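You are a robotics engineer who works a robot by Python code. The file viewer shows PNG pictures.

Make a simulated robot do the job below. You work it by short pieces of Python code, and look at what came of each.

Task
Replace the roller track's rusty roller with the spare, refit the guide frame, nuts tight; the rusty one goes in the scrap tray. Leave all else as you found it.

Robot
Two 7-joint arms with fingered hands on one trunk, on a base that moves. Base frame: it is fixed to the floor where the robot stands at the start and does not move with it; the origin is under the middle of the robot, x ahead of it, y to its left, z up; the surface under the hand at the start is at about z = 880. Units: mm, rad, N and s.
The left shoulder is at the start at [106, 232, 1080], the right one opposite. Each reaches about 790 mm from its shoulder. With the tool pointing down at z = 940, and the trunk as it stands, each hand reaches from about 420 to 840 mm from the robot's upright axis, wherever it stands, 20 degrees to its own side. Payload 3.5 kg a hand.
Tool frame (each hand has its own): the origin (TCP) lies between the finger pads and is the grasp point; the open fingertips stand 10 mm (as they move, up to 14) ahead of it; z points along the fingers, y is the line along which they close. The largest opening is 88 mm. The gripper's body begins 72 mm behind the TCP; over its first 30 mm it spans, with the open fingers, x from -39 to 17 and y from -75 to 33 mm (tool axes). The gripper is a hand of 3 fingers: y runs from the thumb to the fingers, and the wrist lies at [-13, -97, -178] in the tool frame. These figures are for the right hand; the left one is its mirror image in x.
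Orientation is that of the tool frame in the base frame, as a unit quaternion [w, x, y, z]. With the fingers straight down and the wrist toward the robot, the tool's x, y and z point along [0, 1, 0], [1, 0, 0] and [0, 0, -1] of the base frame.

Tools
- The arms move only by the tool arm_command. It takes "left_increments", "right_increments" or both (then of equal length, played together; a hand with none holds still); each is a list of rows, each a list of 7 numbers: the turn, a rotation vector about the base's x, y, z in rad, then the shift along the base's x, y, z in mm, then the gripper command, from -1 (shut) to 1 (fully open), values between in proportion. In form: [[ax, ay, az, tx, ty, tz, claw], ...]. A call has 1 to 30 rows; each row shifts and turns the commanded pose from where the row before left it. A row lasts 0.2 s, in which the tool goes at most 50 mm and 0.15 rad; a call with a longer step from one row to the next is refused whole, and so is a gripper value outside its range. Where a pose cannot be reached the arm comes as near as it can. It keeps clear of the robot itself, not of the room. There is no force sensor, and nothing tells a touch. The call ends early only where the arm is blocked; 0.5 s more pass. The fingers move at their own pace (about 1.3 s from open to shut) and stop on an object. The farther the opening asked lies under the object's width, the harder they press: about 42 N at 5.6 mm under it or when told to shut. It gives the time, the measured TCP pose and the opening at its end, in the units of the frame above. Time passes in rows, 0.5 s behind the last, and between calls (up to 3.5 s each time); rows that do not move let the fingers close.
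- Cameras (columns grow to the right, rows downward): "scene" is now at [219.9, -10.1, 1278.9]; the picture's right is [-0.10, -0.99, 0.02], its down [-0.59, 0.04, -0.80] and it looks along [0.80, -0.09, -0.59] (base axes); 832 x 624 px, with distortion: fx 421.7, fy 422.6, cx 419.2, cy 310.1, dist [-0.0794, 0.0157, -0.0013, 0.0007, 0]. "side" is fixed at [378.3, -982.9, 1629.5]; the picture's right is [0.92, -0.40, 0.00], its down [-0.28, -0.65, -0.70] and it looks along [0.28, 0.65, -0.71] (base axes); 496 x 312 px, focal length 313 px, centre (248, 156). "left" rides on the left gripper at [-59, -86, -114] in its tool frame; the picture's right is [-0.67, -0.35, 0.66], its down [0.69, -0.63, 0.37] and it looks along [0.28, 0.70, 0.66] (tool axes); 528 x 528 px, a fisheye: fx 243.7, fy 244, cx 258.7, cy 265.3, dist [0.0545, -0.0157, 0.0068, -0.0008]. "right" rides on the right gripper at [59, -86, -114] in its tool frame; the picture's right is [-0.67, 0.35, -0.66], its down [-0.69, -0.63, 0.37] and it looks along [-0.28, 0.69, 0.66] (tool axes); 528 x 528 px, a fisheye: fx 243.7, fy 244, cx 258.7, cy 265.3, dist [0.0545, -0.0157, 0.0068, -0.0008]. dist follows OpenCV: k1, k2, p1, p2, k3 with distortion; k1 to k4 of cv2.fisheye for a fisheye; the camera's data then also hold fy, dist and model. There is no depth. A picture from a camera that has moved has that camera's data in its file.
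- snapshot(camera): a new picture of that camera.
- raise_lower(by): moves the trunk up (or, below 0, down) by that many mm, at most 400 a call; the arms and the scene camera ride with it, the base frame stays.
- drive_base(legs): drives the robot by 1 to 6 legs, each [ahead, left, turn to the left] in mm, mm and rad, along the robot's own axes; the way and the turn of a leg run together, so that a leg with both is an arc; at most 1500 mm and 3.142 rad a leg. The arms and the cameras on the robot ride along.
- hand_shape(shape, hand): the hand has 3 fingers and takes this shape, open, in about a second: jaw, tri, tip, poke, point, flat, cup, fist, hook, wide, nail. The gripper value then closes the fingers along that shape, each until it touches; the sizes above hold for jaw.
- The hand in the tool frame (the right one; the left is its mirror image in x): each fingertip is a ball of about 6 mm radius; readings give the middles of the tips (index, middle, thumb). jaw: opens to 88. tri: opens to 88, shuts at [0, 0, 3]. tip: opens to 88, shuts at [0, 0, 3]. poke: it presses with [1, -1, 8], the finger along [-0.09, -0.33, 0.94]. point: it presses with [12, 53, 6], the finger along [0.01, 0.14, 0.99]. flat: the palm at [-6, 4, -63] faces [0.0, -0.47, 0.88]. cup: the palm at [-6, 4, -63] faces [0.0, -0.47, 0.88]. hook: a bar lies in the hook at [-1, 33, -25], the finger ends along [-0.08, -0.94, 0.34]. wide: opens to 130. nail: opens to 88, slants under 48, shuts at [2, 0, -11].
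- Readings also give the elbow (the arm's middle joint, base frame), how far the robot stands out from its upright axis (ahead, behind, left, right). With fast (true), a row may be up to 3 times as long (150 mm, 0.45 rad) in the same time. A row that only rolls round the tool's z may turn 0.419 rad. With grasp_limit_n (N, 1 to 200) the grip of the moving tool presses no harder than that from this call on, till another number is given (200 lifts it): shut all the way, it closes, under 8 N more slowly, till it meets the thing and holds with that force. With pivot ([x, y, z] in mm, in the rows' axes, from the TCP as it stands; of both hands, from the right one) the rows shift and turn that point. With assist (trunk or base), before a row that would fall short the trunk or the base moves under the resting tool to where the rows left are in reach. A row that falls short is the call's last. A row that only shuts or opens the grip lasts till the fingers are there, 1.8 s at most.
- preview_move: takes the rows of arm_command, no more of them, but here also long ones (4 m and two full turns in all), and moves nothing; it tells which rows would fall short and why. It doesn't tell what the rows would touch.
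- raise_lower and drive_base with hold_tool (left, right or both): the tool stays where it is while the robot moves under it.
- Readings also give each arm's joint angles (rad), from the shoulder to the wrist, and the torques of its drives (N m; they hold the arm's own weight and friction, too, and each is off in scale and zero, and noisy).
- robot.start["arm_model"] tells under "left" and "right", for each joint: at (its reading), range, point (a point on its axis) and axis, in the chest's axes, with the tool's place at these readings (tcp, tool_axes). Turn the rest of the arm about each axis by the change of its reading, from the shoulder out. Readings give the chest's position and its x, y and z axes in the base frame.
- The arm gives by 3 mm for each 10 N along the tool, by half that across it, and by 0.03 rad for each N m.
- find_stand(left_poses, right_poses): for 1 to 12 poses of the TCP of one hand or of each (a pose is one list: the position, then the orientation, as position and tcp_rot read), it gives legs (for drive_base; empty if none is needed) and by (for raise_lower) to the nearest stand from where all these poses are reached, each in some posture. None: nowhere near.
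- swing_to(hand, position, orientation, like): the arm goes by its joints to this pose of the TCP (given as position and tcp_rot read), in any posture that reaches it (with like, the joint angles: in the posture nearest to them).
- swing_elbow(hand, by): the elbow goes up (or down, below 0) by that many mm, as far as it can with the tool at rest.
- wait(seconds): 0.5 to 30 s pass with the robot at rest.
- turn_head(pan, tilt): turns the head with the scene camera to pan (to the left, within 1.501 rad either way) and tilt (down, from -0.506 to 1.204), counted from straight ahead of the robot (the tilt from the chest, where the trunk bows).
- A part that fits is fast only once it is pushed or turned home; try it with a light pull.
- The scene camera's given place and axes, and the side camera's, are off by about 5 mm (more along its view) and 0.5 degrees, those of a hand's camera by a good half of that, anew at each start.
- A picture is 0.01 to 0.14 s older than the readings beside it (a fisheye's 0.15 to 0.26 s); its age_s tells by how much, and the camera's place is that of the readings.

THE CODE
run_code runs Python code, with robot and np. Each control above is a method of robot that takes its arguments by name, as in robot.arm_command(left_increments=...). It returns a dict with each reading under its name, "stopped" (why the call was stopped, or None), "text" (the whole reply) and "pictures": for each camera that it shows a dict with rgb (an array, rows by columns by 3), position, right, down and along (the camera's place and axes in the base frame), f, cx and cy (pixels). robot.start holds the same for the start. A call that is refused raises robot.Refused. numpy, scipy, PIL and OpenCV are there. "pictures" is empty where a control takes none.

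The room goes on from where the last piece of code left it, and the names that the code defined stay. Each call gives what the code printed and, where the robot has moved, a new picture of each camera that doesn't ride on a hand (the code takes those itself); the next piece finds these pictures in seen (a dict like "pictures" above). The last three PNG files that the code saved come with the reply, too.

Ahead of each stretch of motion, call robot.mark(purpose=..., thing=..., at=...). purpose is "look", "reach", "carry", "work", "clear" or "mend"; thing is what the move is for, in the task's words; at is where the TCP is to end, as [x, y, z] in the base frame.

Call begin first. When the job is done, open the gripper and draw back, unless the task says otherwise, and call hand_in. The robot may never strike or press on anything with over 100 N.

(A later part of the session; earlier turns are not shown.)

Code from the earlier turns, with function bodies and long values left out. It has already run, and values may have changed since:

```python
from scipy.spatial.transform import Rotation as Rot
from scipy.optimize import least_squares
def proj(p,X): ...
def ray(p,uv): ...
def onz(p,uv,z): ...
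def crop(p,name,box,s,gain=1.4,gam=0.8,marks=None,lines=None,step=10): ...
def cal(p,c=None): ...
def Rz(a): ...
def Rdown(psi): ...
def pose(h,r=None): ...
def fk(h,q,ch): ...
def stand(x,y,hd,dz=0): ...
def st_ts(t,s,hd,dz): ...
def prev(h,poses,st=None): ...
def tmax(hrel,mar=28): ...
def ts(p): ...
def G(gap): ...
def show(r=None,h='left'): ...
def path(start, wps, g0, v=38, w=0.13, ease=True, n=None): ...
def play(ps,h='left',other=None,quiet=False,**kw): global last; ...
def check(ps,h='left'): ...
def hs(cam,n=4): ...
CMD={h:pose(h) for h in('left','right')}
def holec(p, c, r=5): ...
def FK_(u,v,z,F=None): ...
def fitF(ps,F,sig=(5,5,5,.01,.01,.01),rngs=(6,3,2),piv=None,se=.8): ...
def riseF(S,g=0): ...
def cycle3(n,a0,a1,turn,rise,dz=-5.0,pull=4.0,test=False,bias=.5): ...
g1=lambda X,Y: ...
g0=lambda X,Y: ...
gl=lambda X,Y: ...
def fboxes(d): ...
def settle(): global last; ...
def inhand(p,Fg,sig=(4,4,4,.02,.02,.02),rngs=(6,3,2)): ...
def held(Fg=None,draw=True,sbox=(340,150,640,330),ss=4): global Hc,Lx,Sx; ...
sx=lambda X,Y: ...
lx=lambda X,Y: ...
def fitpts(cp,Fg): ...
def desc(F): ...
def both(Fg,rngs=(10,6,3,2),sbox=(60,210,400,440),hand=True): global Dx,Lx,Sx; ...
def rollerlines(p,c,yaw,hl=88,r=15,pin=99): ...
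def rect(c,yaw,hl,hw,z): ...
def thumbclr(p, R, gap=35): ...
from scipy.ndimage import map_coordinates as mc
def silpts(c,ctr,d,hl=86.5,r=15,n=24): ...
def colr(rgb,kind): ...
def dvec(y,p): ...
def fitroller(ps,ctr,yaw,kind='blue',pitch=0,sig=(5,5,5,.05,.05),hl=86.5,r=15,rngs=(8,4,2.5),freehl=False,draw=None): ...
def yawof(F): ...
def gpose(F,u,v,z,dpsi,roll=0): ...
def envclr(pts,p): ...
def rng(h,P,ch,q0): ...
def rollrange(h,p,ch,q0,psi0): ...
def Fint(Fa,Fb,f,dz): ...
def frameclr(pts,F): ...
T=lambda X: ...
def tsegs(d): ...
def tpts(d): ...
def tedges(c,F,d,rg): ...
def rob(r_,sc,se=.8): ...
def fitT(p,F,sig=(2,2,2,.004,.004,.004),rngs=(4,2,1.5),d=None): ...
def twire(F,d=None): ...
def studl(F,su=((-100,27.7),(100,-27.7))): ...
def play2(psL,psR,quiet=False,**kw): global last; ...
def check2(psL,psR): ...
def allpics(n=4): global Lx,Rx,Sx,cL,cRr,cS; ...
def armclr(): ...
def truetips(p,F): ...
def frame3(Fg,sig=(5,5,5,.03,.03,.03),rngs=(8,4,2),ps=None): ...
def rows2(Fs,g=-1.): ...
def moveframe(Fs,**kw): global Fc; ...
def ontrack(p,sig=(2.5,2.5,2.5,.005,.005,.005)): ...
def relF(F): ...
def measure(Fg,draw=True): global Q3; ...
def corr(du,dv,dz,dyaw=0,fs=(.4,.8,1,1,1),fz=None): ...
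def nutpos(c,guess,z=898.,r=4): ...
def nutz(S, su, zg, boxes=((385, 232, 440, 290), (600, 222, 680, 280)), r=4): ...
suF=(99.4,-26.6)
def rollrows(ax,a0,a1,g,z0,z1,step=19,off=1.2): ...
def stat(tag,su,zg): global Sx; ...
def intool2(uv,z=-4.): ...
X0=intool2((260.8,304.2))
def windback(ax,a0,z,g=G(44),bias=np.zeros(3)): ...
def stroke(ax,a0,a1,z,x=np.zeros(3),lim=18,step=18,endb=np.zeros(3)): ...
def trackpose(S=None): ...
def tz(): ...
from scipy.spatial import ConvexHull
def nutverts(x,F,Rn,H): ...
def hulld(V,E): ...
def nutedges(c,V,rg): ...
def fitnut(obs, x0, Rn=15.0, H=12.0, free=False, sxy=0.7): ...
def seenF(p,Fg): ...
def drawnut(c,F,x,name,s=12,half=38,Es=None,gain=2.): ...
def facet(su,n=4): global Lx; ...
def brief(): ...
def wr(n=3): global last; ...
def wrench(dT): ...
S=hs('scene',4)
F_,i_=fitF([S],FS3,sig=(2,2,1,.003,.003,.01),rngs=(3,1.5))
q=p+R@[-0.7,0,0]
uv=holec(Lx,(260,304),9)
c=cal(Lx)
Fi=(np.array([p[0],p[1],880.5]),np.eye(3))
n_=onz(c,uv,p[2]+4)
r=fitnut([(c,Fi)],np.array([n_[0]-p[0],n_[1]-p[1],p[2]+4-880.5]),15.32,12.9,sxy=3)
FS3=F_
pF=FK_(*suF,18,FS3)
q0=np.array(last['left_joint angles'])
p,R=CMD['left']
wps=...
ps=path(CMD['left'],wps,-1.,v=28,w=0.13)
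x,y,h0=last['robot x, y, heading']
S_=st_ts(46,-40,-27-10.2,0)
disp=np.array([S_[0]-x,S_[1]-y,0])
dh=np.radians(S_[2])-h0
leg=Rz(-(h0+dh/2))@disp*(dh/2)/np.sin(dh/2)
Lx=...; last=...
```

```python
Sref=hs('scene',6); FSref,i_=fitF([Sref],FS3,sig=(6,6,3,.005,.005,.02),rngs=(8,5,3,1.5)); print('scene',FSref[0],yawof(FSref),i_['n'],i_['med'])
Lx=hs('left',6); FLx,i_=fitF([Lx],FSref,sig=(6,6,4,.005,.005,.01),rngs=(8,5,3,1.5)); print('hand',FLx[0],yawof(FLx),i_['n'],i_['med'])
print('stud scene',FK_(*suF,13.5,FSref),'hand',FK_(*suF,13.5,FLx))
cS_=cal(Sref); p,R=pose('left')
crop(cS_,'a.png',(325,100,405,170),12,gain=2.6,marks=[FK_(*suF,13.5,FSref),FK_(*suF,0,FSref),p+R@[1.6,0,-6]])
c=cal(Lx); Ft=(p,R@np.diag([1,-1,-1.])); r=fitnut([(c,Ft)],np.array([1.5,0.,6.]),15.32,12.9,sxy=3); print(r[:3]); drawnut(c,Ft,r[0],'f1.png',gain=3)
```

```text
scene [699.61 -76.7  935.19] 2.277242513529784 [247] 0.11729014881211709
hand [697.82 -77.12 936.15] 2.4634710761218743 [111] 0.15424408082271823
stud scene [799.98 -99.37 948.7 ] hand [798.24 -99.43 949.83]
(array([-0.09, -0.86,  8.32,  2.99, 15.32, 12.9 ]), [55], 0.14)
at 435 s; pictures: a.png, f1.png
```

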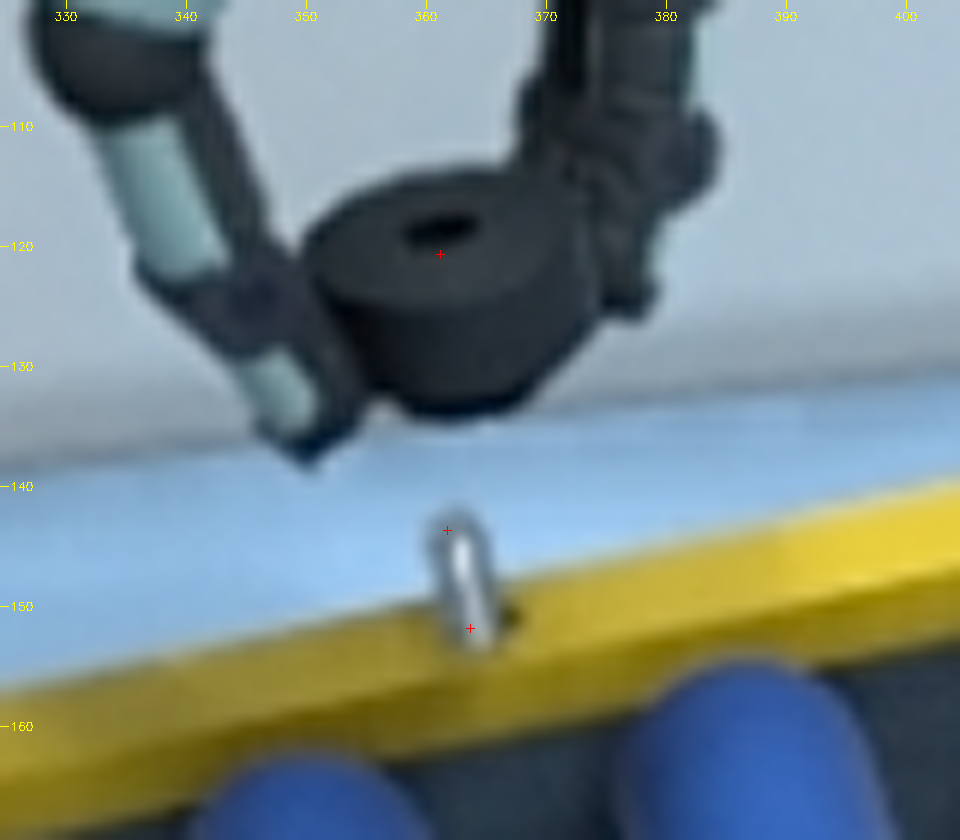

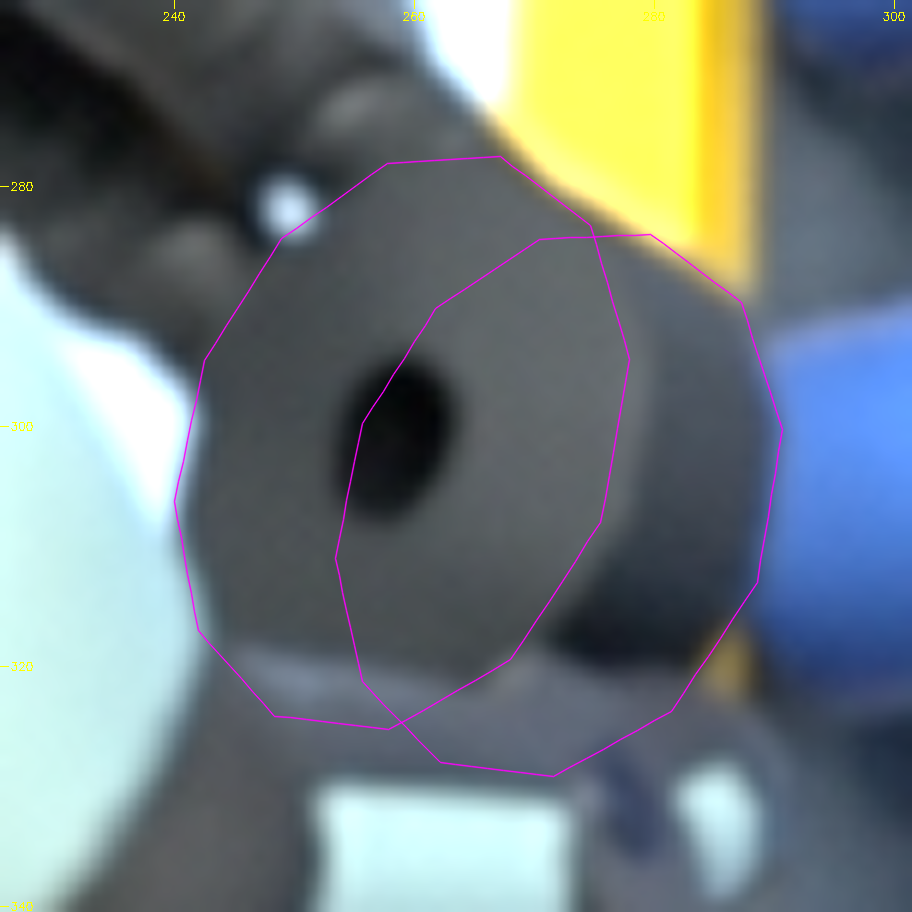

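```python
def fray(c,F,uv): return F[1].T@(c['position']-F[0]),F[1].T@ray(c,uv)
def tri2(rs):
    A=sum(np.eye(3)-np.outer(d,d) for o,d in rs); b=sum((np.eye(3)-np.outer(d,d))@o for o,d in rs); X=np.linalg.solve(A,b)
    return X,[round(float(np.linalg.norm(np.cross(X-o,d))),2) for o,d in rs]
uS=holec(Sref,(361,118.5),3); uL=holec(Lx,(259,301),9); print(uS,uL)
X,e=tri2([fray(cS_,FSref,uS),fray(c,FLx,uL)]); print('hole in frame',X,e,'in tool',R.T@(FK_(*X,FLx)-p))
def nutlines(X,F):
    o=[]
    for r_,z_ in((15.2,0),(15.2,-12.5),(9,-18),(3.6,0)):
        a=np.linspace(0,2*np.pi,25); o.append([FK_(X[0]+r_*np.cos(t),X[1]+r_*np.sin(t),X[2]+z_,F) for t in a])
    return o
crop(cS_,'a.png',(335,105,390,160),16,gain=2.8,lines=nutlines(X,FSref))
crop(c,'l.png',(225,262,305,342),11,gain=3,lines=nutlines(X,FLx))
g=Sref['rgb'].astype(float); print(np.round(g[141:154,358:370,0]).astype(int))
```

```text
[361.42 118.57] [258.59 300.61]
hole in frame [ 52.91 -33.65  72.77] [0.06, 0.06] in tool [ -1.92  -1.34 -10.7 ]
[[48 48 48 49 48 48 49 49 49 50 50 50]
 [50 51 51 48 43 41 47 52 52 52 52 52]
 [50 51 46 38 36 36 37 51 53 52 52 52]
 [52 53 45 36 35 42 32 41 54 54 54 54]
 [53 53 42 30 38 68 41 36 56 56 56 56]
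 [54 56 46 33 40 76 44 35 55 59 58 58]
 [54 56 52 36 37 69 46 33 52 60 60 59]
 [56 58 58 39 31 53 49 30 40 48 52 54]
 [59 57 52 36 28 41 53 34 36 45 51 56]
 [42 37 34 31 30 37 56 39 32 33 47 58]
 [40 37 36 35 33 36 54 44 28 21 39 58]
 [46 42 41 37 31 32 52 51 32 34 48 58]
 [49 45 44 39 34 34 48 52 40 49 57 59]]
at 435 s; pictures: a.png, l.png
```

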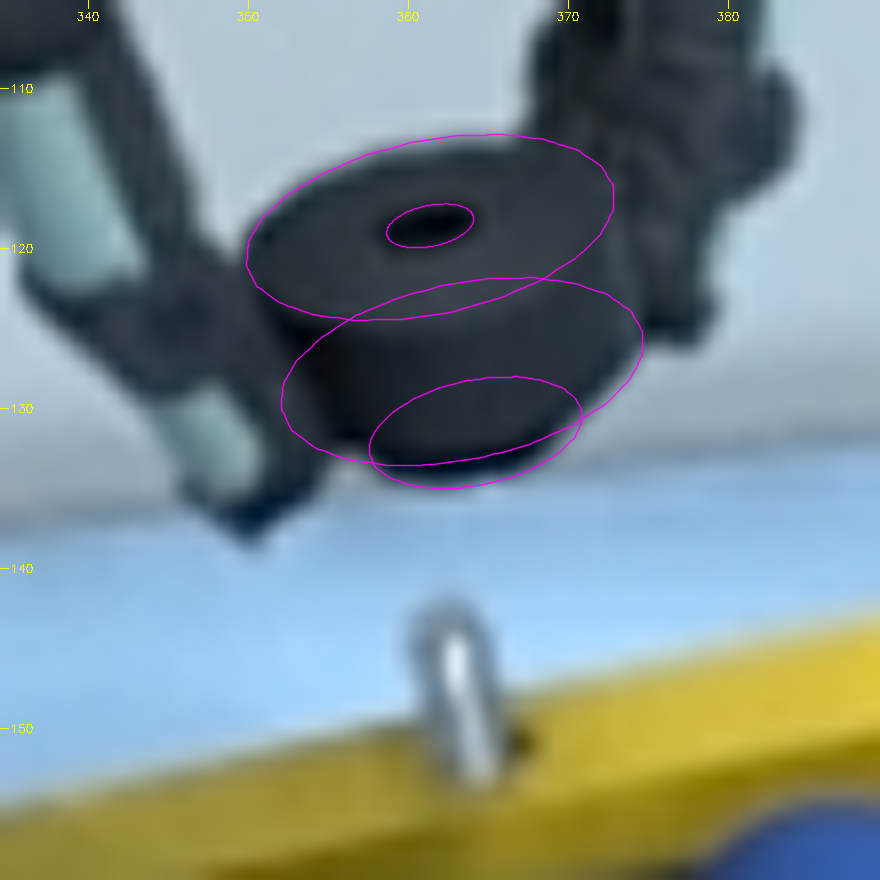

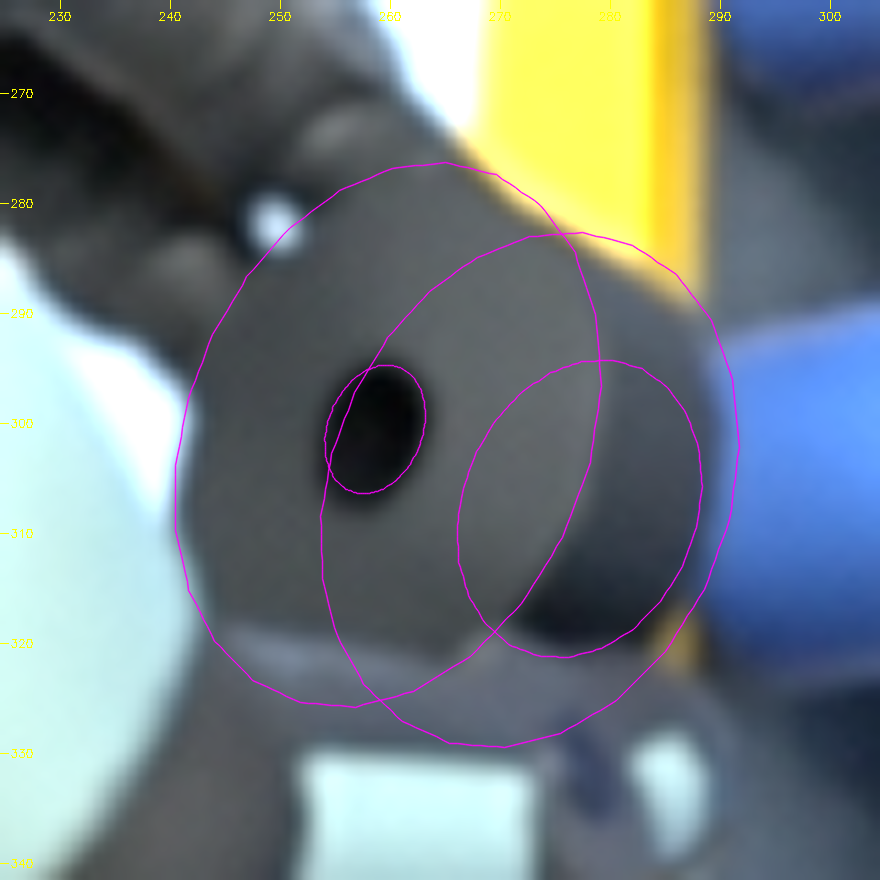

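```python
def nutmodel(x,F,Rn=15.1,H=12.4,rc=8.5,facet=None):
    Rr=Rot.from_rotvec([x[3],x[4],0]).as_matrix(); a=np.arange(12)*np.pi/6+x[5]; b=np.arange(24)*np.pi/12
    P_=np.r_[np.c_[Rn*np.cos(a),Rn*np.sin(a),0*a],np.c_[Rn*np.cos(a),Rn*np.sin(a),0*a-H],np.c_[rc*np.cos(b),rc*np.sin(b),0*b-18]]
    return F[0]+(x[:3]+P_@Rr.T)@F[1].T
def darkedges(c,V,rg,thr=1.45):
    h=V[ConvexHull(V).vertices]; h=np.r_[h,h[:1]]; s=np.r_[0,np.cumsum(np.linalg.norm(np.diff(h,axis=0),axis=1))]; ss=np.arange(0,s[-1],1.)
    P_=np.c_[np.interp(ss,s,h[:,0]),np.interp(ss,s,h[:,1])]; T_=np.roll(P_,-2,0)-np.roll(P_,2,0); N=np.c_[T_[:,1],-T_[:,0]]; N/=np.linalg.norm(N,axis=1)[:,None]; N*=np.sign(((P_-V.mean(0))*N).sum(1))[:,None]
    k=np.arange(-rg-2,rg+2.01,.1); Q=P_[:,None]+k[None,:,None]*N[:,None]; gI=c['rgb'].max(2); col=mc(gI,[Q[...,1],Q[...,0]],order=1,mode='nearest'); E=[]
    for i in range(len(P_)):
        C=col[i]; gr=(C[10:]-C[:-10])*(np.abs(k[5:-5])<=rg); j=gr.argmax()+5; lo,hi=max(j-20,0),min(j+20,len(C)-1); a,b=C[lo],C[hi]
        if b<a*thr+5: continue
        E.append(P_[i]+N[i]*np.interp((a+b)/2,np.maximum.accumulate(C[lo:hi+1]),k[lo:hi+1]))
    return np.array(E).reshape(-1,2)
def fittilt(obs,X,rngs=(2,1.2)):
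    # obs: (cam, frame, hole pixel); own position per camera
    n=len(obs); best=None
    for f0 in np.radians([0,10,20]):
        x=np.r_[np.tile(X,n),0,0,f0,15.1,12.4,8.5]
        V=lambda x,i:proj(obs[i][0],nutmodel(np.r_[x[3*i:3*i+3],x[3*n:3*n+3]],obs[i][1],*x[3*n+3:]))
        for rg in rngs:
            Es=[darkedges(obs[i][0],V(x,i),rg) for i in range(n)]
            f=lambda x:np.r_[np.concatenate([rob(hulld(V(x,i),Es[i]),.4,.4) for i in range(n)]),np.concatenate([(proj(o[0],FK_(*x[3*i:3*i+3],o[1]))[0]-o[2])/.15 for i,o in enumerate(obs)]),(x[:3*n]-np.tile(X,n))/3,(x[3*n+3:]-[15.1,12.4,8.5])/[.2,.4,1]]
            s=least_squares(f,x,x_scale=np.r_[np.ones(3*n),.05,.05,.1,1,1,1]); x=s.x
        if best is None or s.cost<best[0]: best=(s.cost,x,Es,[np.median(np.abs(hulld(V(x,i),Es[i]))) for i in range(n)])
    return best
b=fittilt([(cS_,FSref,uS),(c,FLx,uL)],X); x=b[1]; print(b[0],x[:6],np.degrees(x[6:9]),x[9:],[len(e) for e in b[2]],b[3])
axn=Rot.from_rotvec([x[6],x[7],0]).as_matrix()[:,2]; print('axis in frame',axn,'in tool',R.T@FLx[1]@axn,'top in tool',R.T@(FK_(*x[3:6],FLx)-p))
def nl(xx,F,*a):
    V=nutmodel(xx,F,*a); return [list(V[:12])+[V[0]],list(V[12:24])+[V[12]],list(V[24:])+[V[24]]]
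crop(cS_,'a.png',(335,105,390,160),16,gain=2.8,lines=nl(np.r_[x[:3],x[6:9]],FSref,*x[9:]))
crop(c,'l.png',(225,262,305,342),11,gain=3,lines=nl(np.r_[x[3:6],x[6:9]],FLx,*x[9:]))
```

```text
60.03205800405859 [ 53.48 -33.82  72.45  52.14 -33.15  73.69] [ 3.61 -0.18  7.17] [15.16 11.47  8.76] [53, 101] [np.float64(0.12332638481382219), np.float64(0.17451052180092574)]
axis in frame [-0.   -0.06  1.  ] in tool [-0.04  0.04 -1.  ] top in tool [ -2.3   -2.18 -11.62]
at 435 s; pictures: a.png, l.png
```

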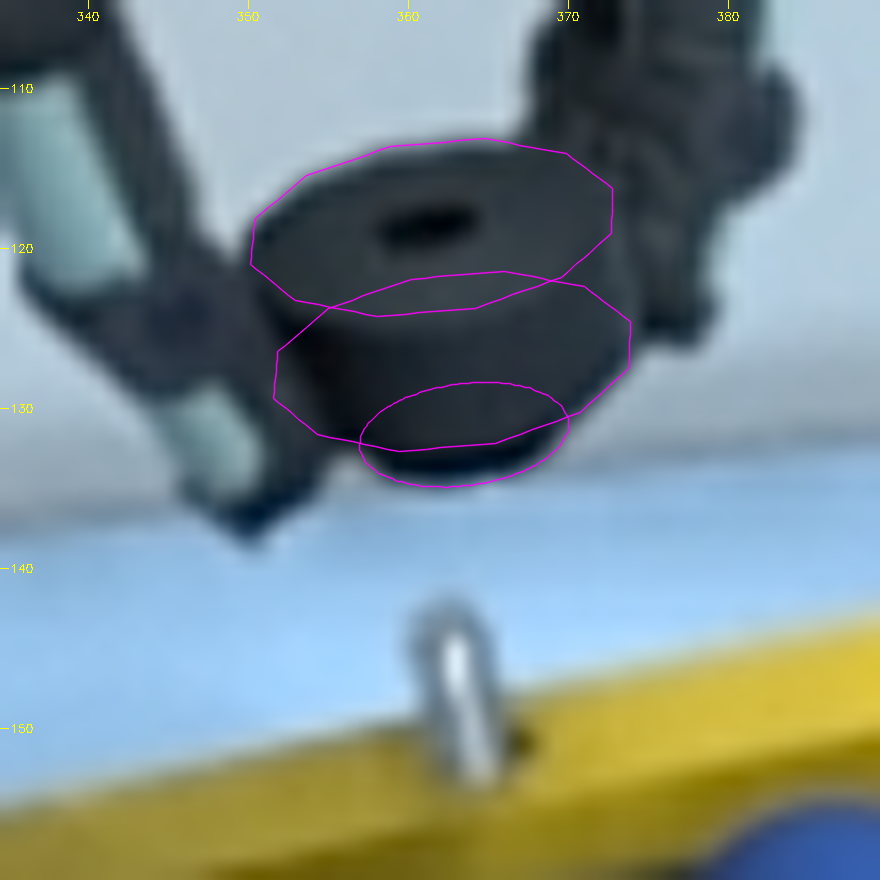

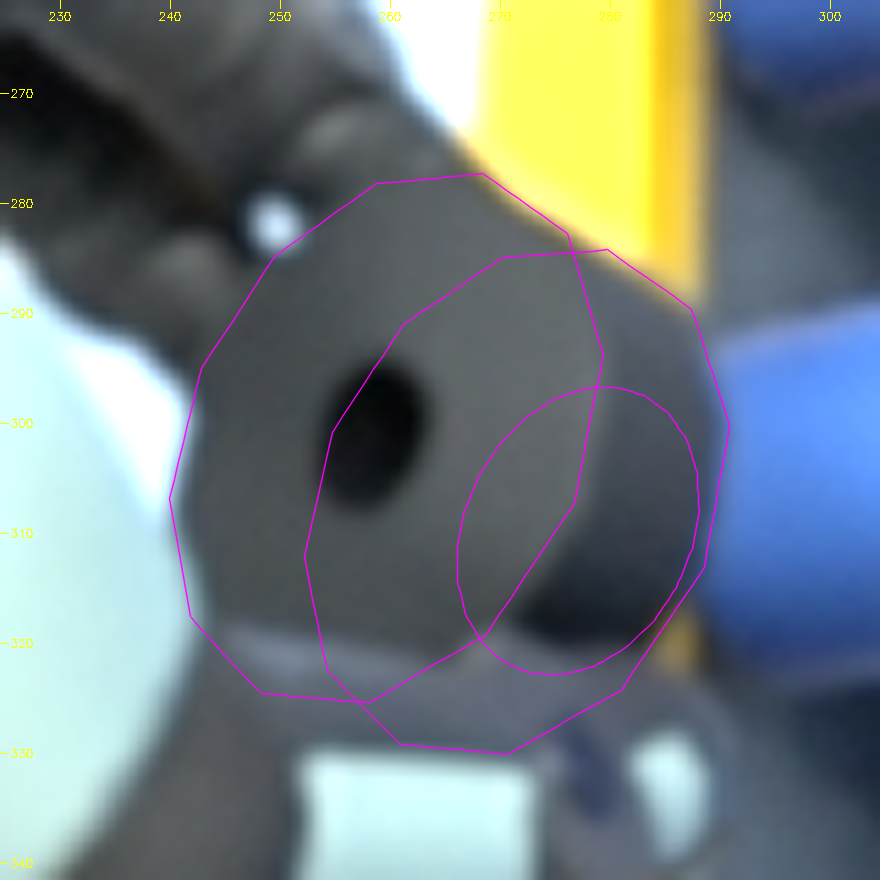

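```python
p,R=CMD['left']; ntop=np.array([-1.,-1.,-9.5]); N0=p+R@ntop
Rt=Rot.from_rotvec(FSref[1][:,0]*np.radians(-3.3)).as_matrix()@Rdown(-55)
d=FSref[1]@(np.array([99.4,-27.6,44])-np.array([53.2,-33.7,72.5])); q=N0+d-Rt@ntop
ps=path(CMD['left'],[(q+[-10,-1.5,4],Rt,-1.),(q,Rt,-1.)],-1.,v=16,n=5); print(check(ps))
play(ps+[ps[-1]],grasp_limit_n=13)
def both(zg,Xg=None):
    global S,Lx,cS_,c,FSx,FLx,uS,uL
    S=hs('scene',5); FSx,i1=fitF([S],FSref,sig=(3,3,2,.004,.004,.01),rngs=(4,2,1.5)); cS_=cal(S)
    Lx=hs('left',5); FLx,i2=fitF([Lx],FSref,sig=(3,3,2,.003,.003,.005),rngs=(6,3,1.5)); c=cal(Lx)
    uS=holec(S,proj(cS_,FK_(99.4,-27.6,zg,FSx))[0],3); uL=holec(Lx,(259,302),9)
    X,e=tri2([fray(cS_,FSx,uS),fray(c,FLx,uL)]); p,R=pose('left')
    print('hole',X,e,'px',uS,uL,'in tool',R.T@(FK_(*X,FLx)-p),'frames',FSx[0],FLx[0],i1['n'],i2['n'])
    return X
X=both(44)
stud=lambda F,u=99.4,v=-27.6:[[FK_(u,v,0,F),FK_(u,v,13.5,F)]]
crop(cS_,'a.png',(338,110,393,165),16,gain=2.8,lines=nutlines(X,FSx)[:1]+stud(FSx))
crop(c,'l.png',(230,265,340,365),8.5,gain=2,lines=nutlines(X,FLx)[:1]+stud(FLx))
```

```text
None
t 436.6 left p [ 799.2 -100.6  969.3] psi -54.9 dp [-1.09  0.41 -0.59] dr [-0.11 -0.1   0.06] gap 24.0 stop None
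   tips [[-5.0, 17.6, 3.4], [9.1, 16.3, 3.3], [-0.2, -19.5, 2.0]] q [1.543, 1.492, -1.196, 1.321, 2.149, -1.093, 0.154] elb [538.4, 190.4, 1127.3] tq [16.93, 6.93, 6.46, -1.59, -0.01, 0.64, 0.07] chest [74.7, -71.8, 1069.5]
hole [ 99.91 -27.51  42.43] [0.13, 0.13] px [358.49 124.63] [259.77 299.97] in tool [-1.22  1.65 -8.83] frames [699.49 -76.81 935.24] [698.12 -78.98 935.75] [248] [97]
at 437 s; pictures: scene, side, a.png, l.png
```

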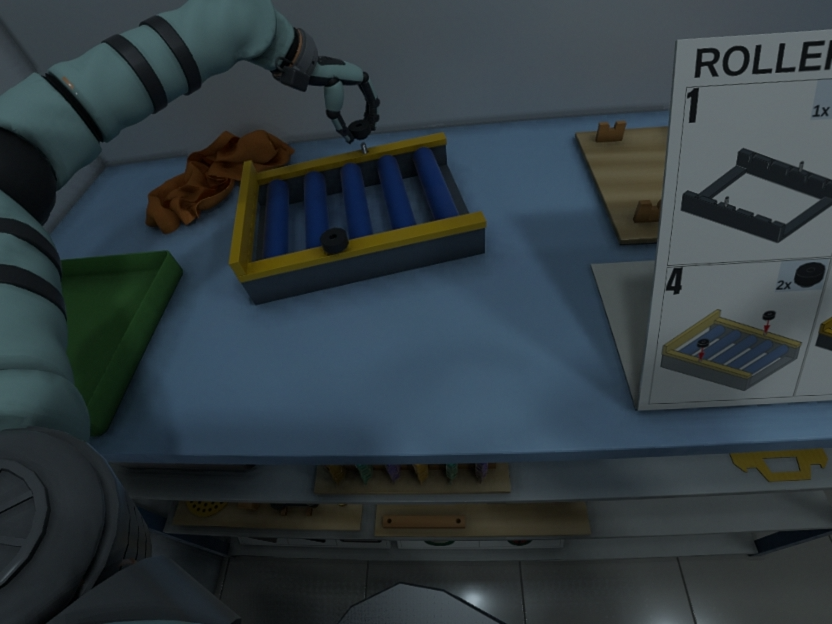

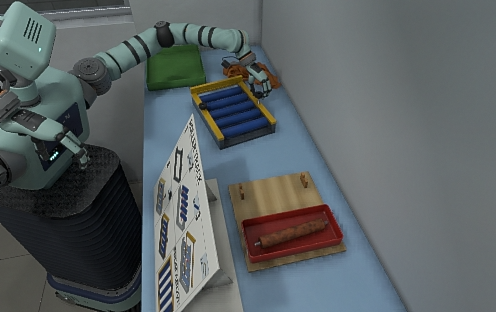

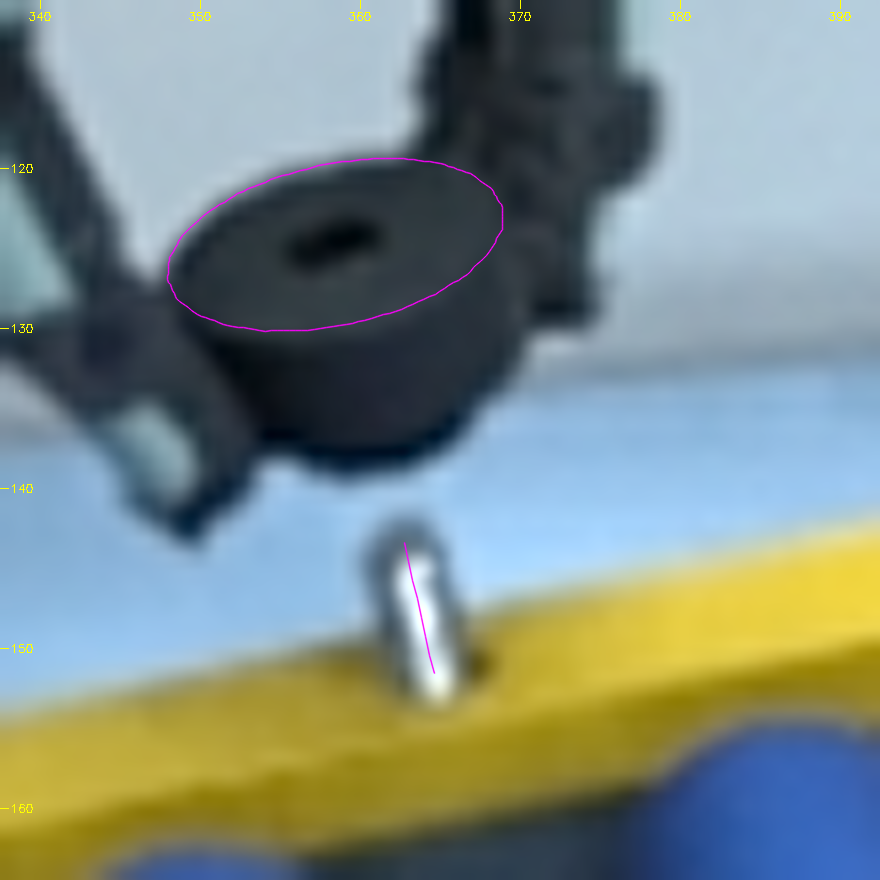

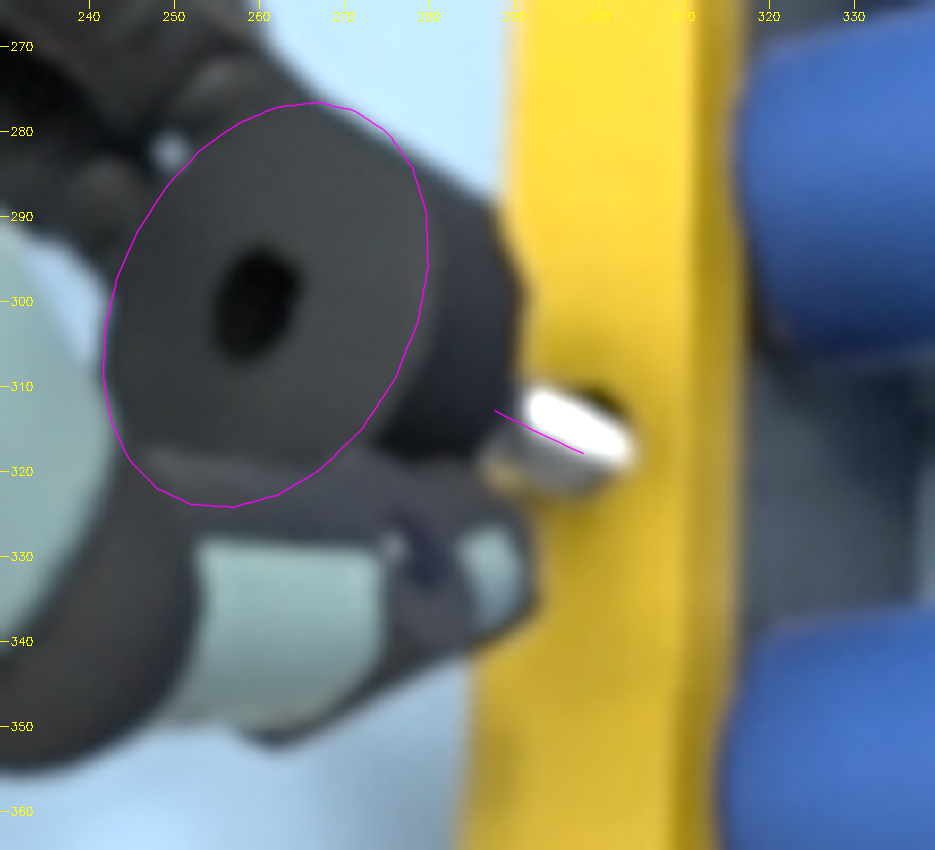

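```python
p,R=CMD['left']; q=p+FSref[1]@np.array([-0.6,-0.2,-14.5])
ps=path(CMD['left'],[(q,R,-1.)],-1.,v=5,n=4)
play(ps+[ps[-1]],grasp_limit_n=13)
X=both(28); print(brief())
crop(cS_,'a.png',(338,115,393,170),16,gain=2.8,lines=nutlines(X,FSx)[:1]+stud(FSx))
crop(c,'l.png',(230,265,340,365),8.5,gain=2,lines=nutlines(X,FLx)[:1]+stud(FLx))
```

```text
t 437.9 left p [ 799.9 -102.3  958.7] psi -54.8 dp [ 0.19 -1.11  3.31] dr [-0.19 -0.24  0.18] gap 24.8 stop None
   tips [[-5.0, 17.6, 3.4], [8.4, 17.4, 3.3], [1.6, -19.4, 2.4]] q [1.517, 1.485, -1.196, 1.321, 2.135, -1.059, 0.141] elb [540.6, 186.8, 1122.0] tq [12.82, 5.09, 5.0, -1.45, 0.03, 0.02, -0.04] chest [73.8, -71.6, 1069.6]
hole [ 99.79 -29.04  32.47] [0.02, 0.02] px [361.21 131.3 ] [258.09 299.97] in tool [-1.05 -1.18 -7.76] frames [699.42 -76.9  935.2 ] [697.4  -76.64 933.91] [246] [90]
('dp', array([ 0.2, -1.1,  3.3]), 'lag 0.18', [-5.0, 8.4, 1.6], 24.8, [0.03, 0.02, -0.04])
at 438 s; pictures: scene, side, a.png, l.png
```

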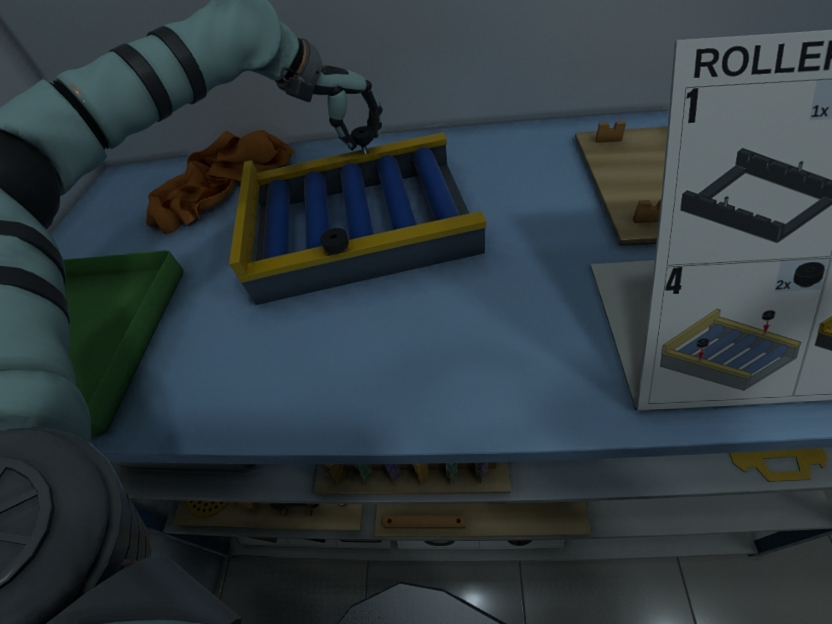

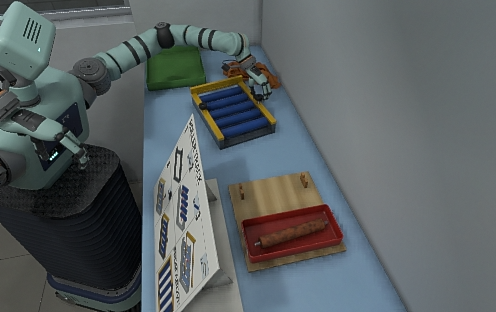

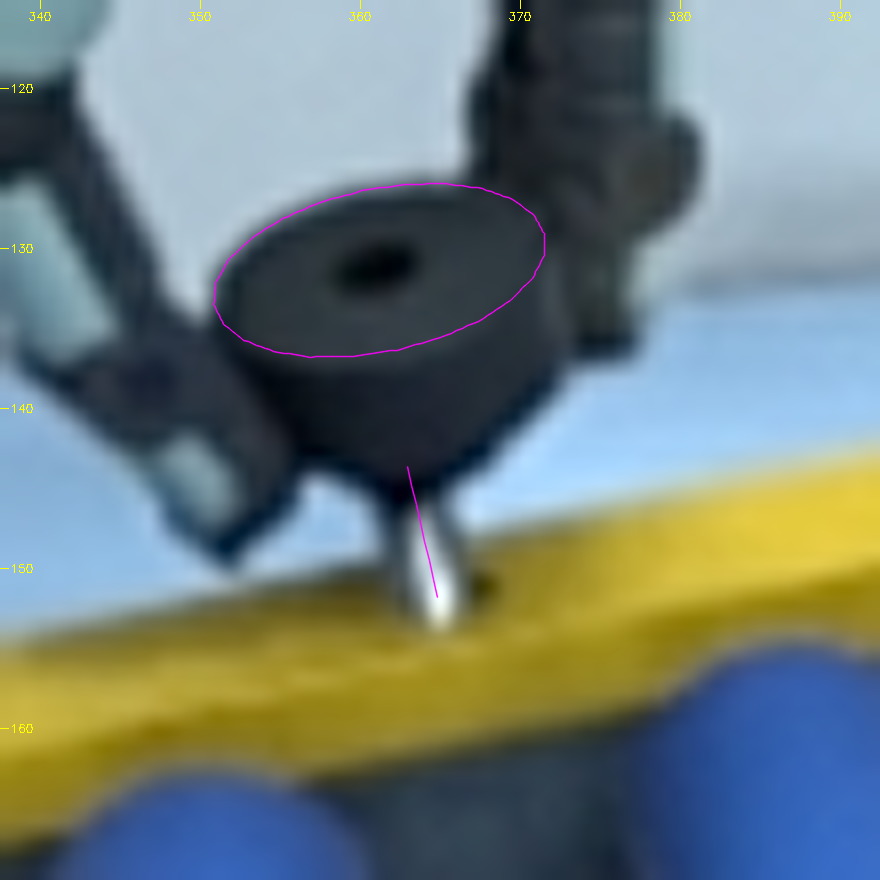

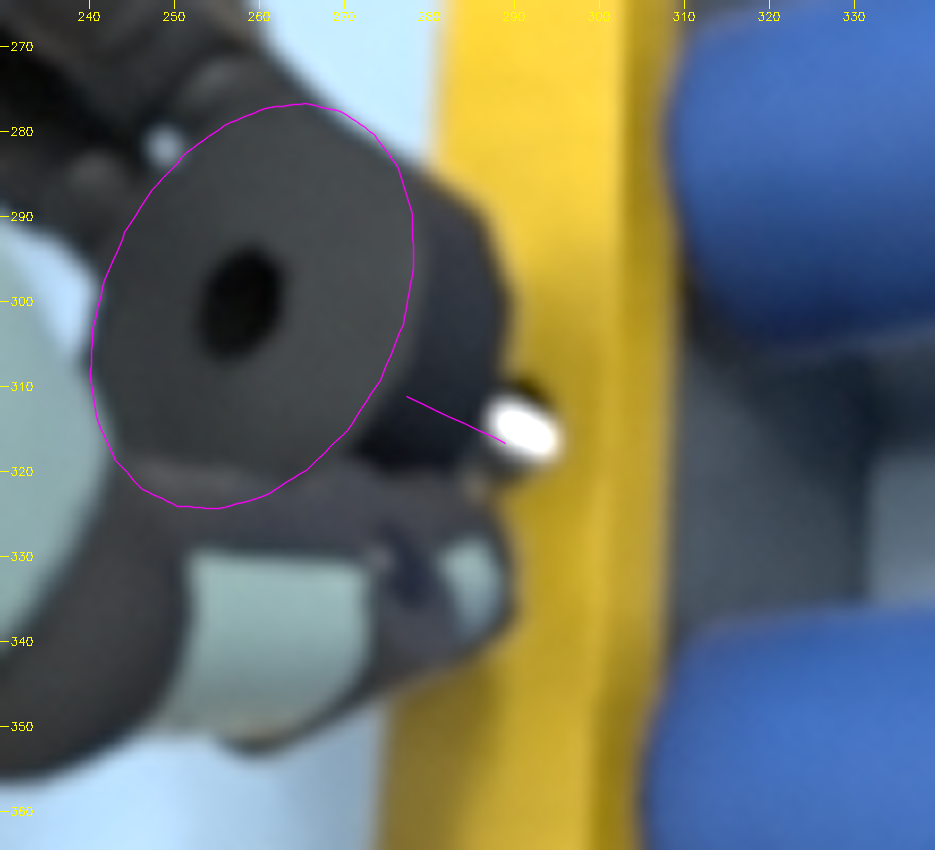

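```python
def tiltrep(X):
    b=fittilt([(cS_,FSx,uS),(c,FLx,uL)],X); x=b[1]; axn=Rot.from_rotvec([x[6],x[7],0]).as_matrix()[:,2]
    print('cost %.0f'%b[0],x[:6],'tilt',np.degrees(x[6:9]),x[9:],[len(e) for e in b[2]],'bottom',X-18*axn)
    crop(cS_,'a.png',(338,115,393,170),16,gain=2.8,lines=nl(np.r_[x[:3],x[6:9]],FSx,*x[9:])+stud(FSx))
    crop(c,'l.png',(230,265,320,345),10,gain=2.5,lines=nl(np.r_[x[3:6],x[6:9]],FLx,*x[9:])+stud(FLx))
    return x
x=tiltrep(X)
```

```text
cost 64 [100.57 -29.18  32.07  97.8  -27.9   34.63] tilt [ 1.23 -2.61  9.39] [15.17 11.64  8.61] [50, 105] bottom [100.61 -28.66  14.5 ]
at 438 s; pictures: a.png, l.png
```

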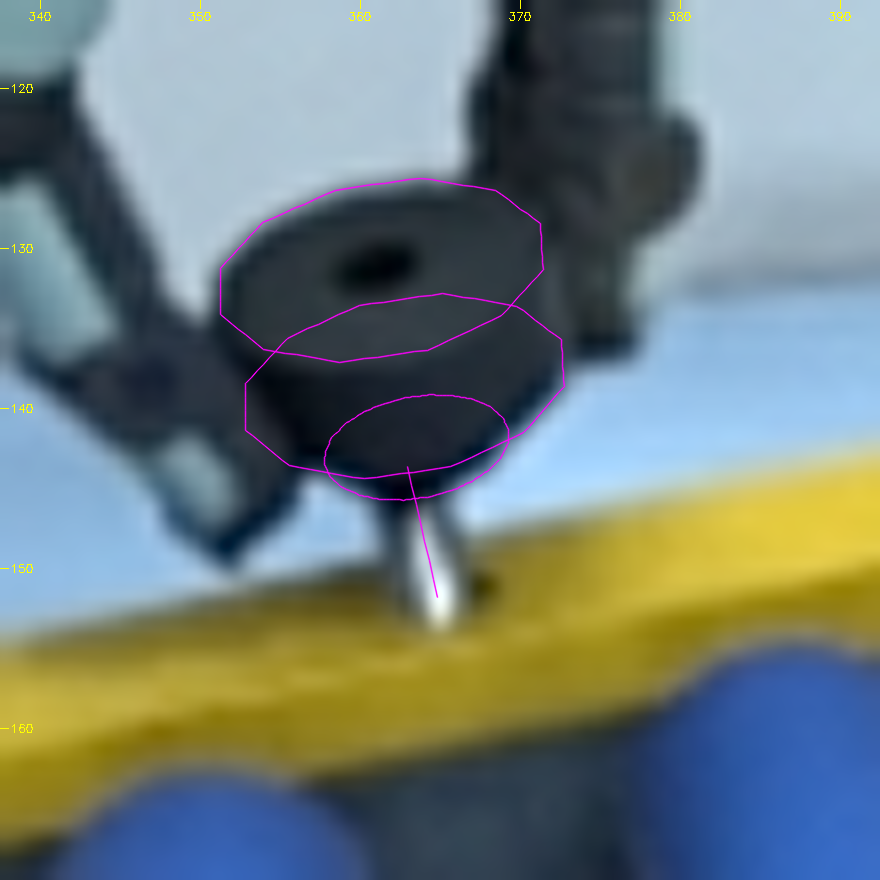

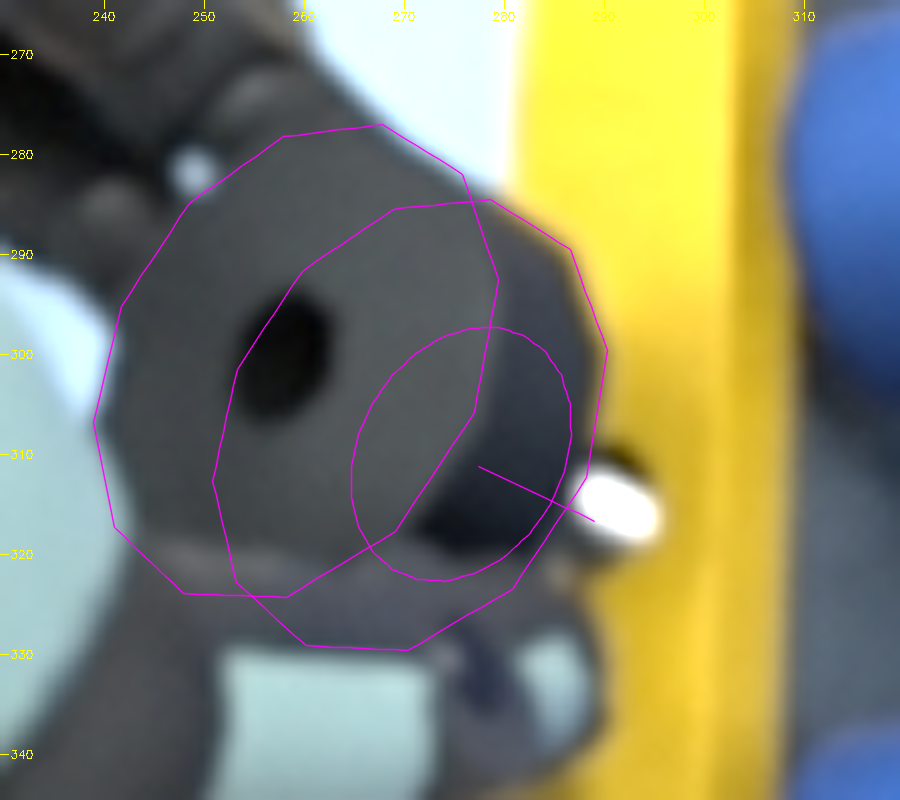

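```python
p,R=CMD['left']; F3=FSref[1]
ps=[(p+F3@[-0.6,0.4,3.5],R,-1.),(p+F3@[-1.5,1.2,4.0],R,-1.),(p+F3@[-1.5,1.2,2.5],R,-1.),(p+F3@[-1.5,1.2,0.5],R,-1.),(p+F3@[-1.5,1.2,0.5],R,-1.)]
play(ps,grasp_limit_n=13)
X=both(29); print(brief()); x=tiltrep(X)
```

```text
t 439.0 left p [ 797.3 -100.7  955.7] psi -54.9 dp [-0.86 -0.65 -0.2 ] dr [-0.   -0.07  0.06] gap 24.8 stop None
   tips [[-5.0, 17.6, 3.4], [8.4, 17.4, 3.3], [1.6, -19.4, 2.4]] q [1.51, 1.496, -1.192, 1.34, 2.131, -1.054, 0.145] elb [537.5, 194.4, 1121.7] tq [15.65, 7.16, 6.25, -1.48, 0.06, 0.66, 0.1] chest [74.9, -71.6, 1069.8]
hole [ 97.38 -27.64  30.91] [0.48, 0.48] px [360.2  133.43] [258.76 299.8 ] in tool [-0.53  1.65 -8.46] frames [699.69 -76.81 934.9 ] [699.36 -78.4  933.2 ] [247] [91]
('dp', array([-0.9, -0.6, -0.2]), 'lag 0.06', [-5.0, 8.4, 1.6], 24.8, [0.06, 0.66, 0.1])
cost 69 [ 98.24 -27.35  30.14  95.83 -27.01  33.07] tilt [ 1.01 -4.52  9.  ] [15.09 11.98  8.2 ] [48, 105] bottom [ 98.8  -27.32  12.97]
at 439 s; pictures: scene, side, a.png, l.png
```

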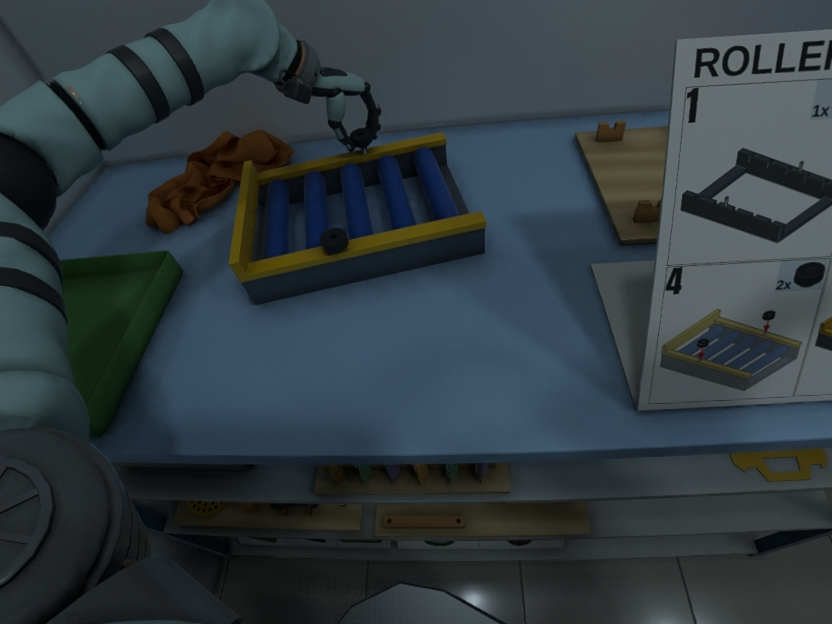

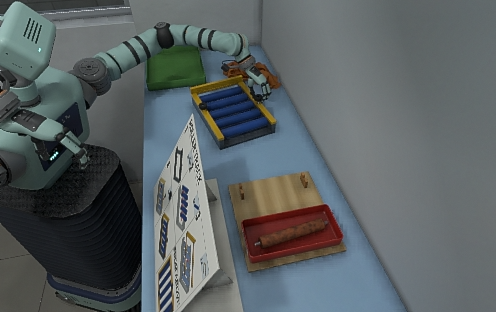

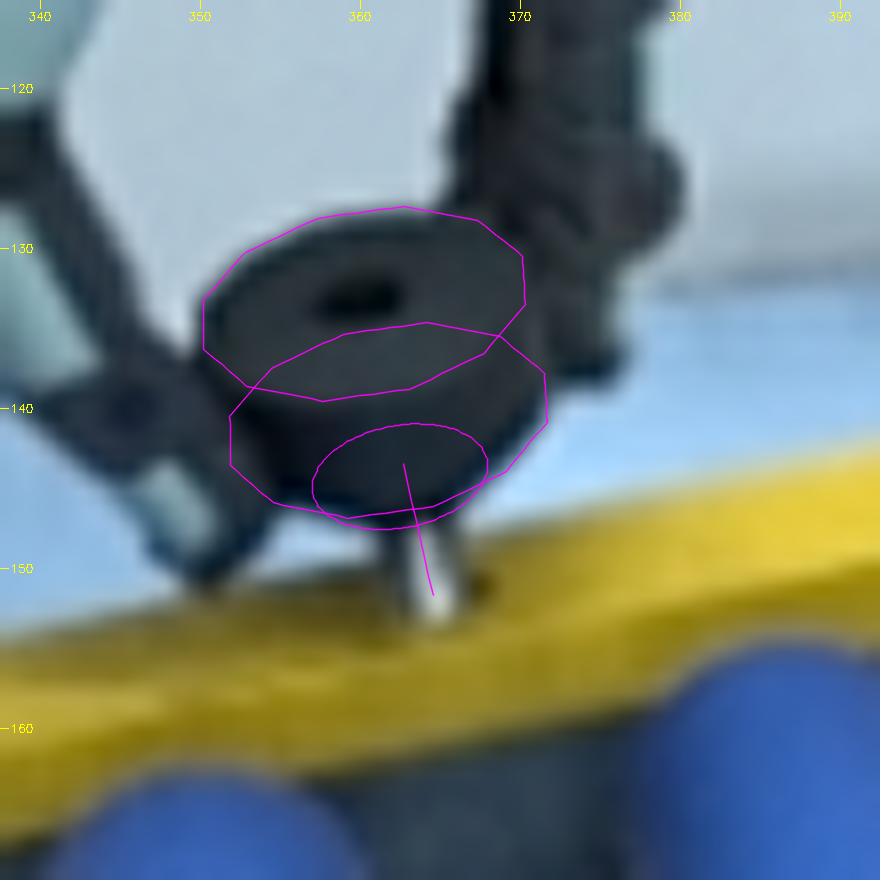

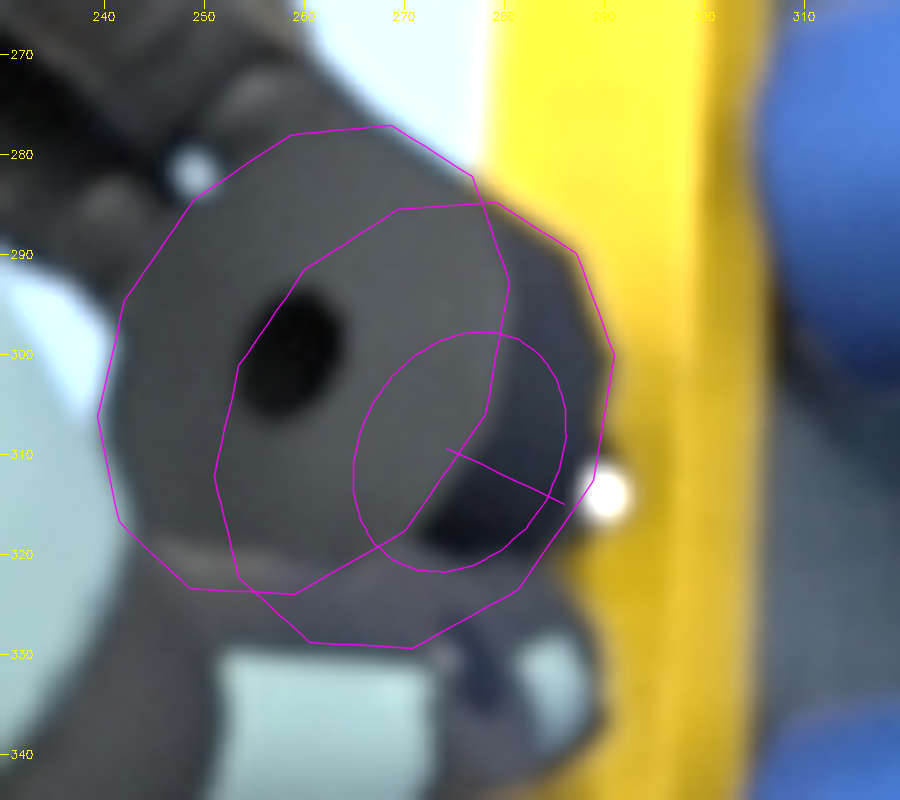

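```python
p,R=CMD['left']; piv=p+R@np.array([-0.5,0.5,9.5]); Q=Rot.from_rotvec(F3[:,1]*np.radians(3.0)).as_matrix()
q=piv+Q@(p-piv)+F3@[0.2,0,-8.0]
ps=path(CMD['left'],[(q,Q@R,-1.)],-1.,v=3,n=4)
play(ps+[ps[-1]],grasp_limit_n=13)
X=both(23); print(brief()); x=tiltrep(X)
```

```text
t 440.2 left p [ 797.4 -100.4  948.4] psi -54.9 dp [-1.46 -0.4   0.52] dr [ 0.2   0.09 -0.04] gap 23.7 stop None
   tips [[-5.0, 17.6, 3.4], [9.3, 17.7, 4.3], [1.6, -19.4, 2.4]] q [1.506, 1.464, -1.19, 1.278, 2.192, -1.105, 0.131] elb [541.1, 186.4, 1117.9] tq [14.88, 5.52, 5.48, 0.11, 0.57, 0.33, 0.1] chest [74.9, -71.4, 1069.9]
hole [ 99.24 -27.8   23.54] [0.06, 0.06] px [361.75 137.18] [258.41 299.98] in tool [ -0.57   1.52 -10.3 ] frames [699.43 -77.04 935.32] [698.02 -77.49 935.5 ] [244] [90]
('dp', array([-1.5, -0.4,  0.5]), 'lag -0.04', [-5.0, 9.3, 1.6], 23.7, [0.57, 0.33, 0.1])
cost 63 [ 99.52 -27.78  23.29  97.79 -26.88  25.42] tilt [ 2.75 -0.11  9.25] [15.13 11.77  9.53] [49, 107] bottom [ 99.28 -26.94   5.56]
at 440 s; pictures: scene, side, a.png, l.png
```

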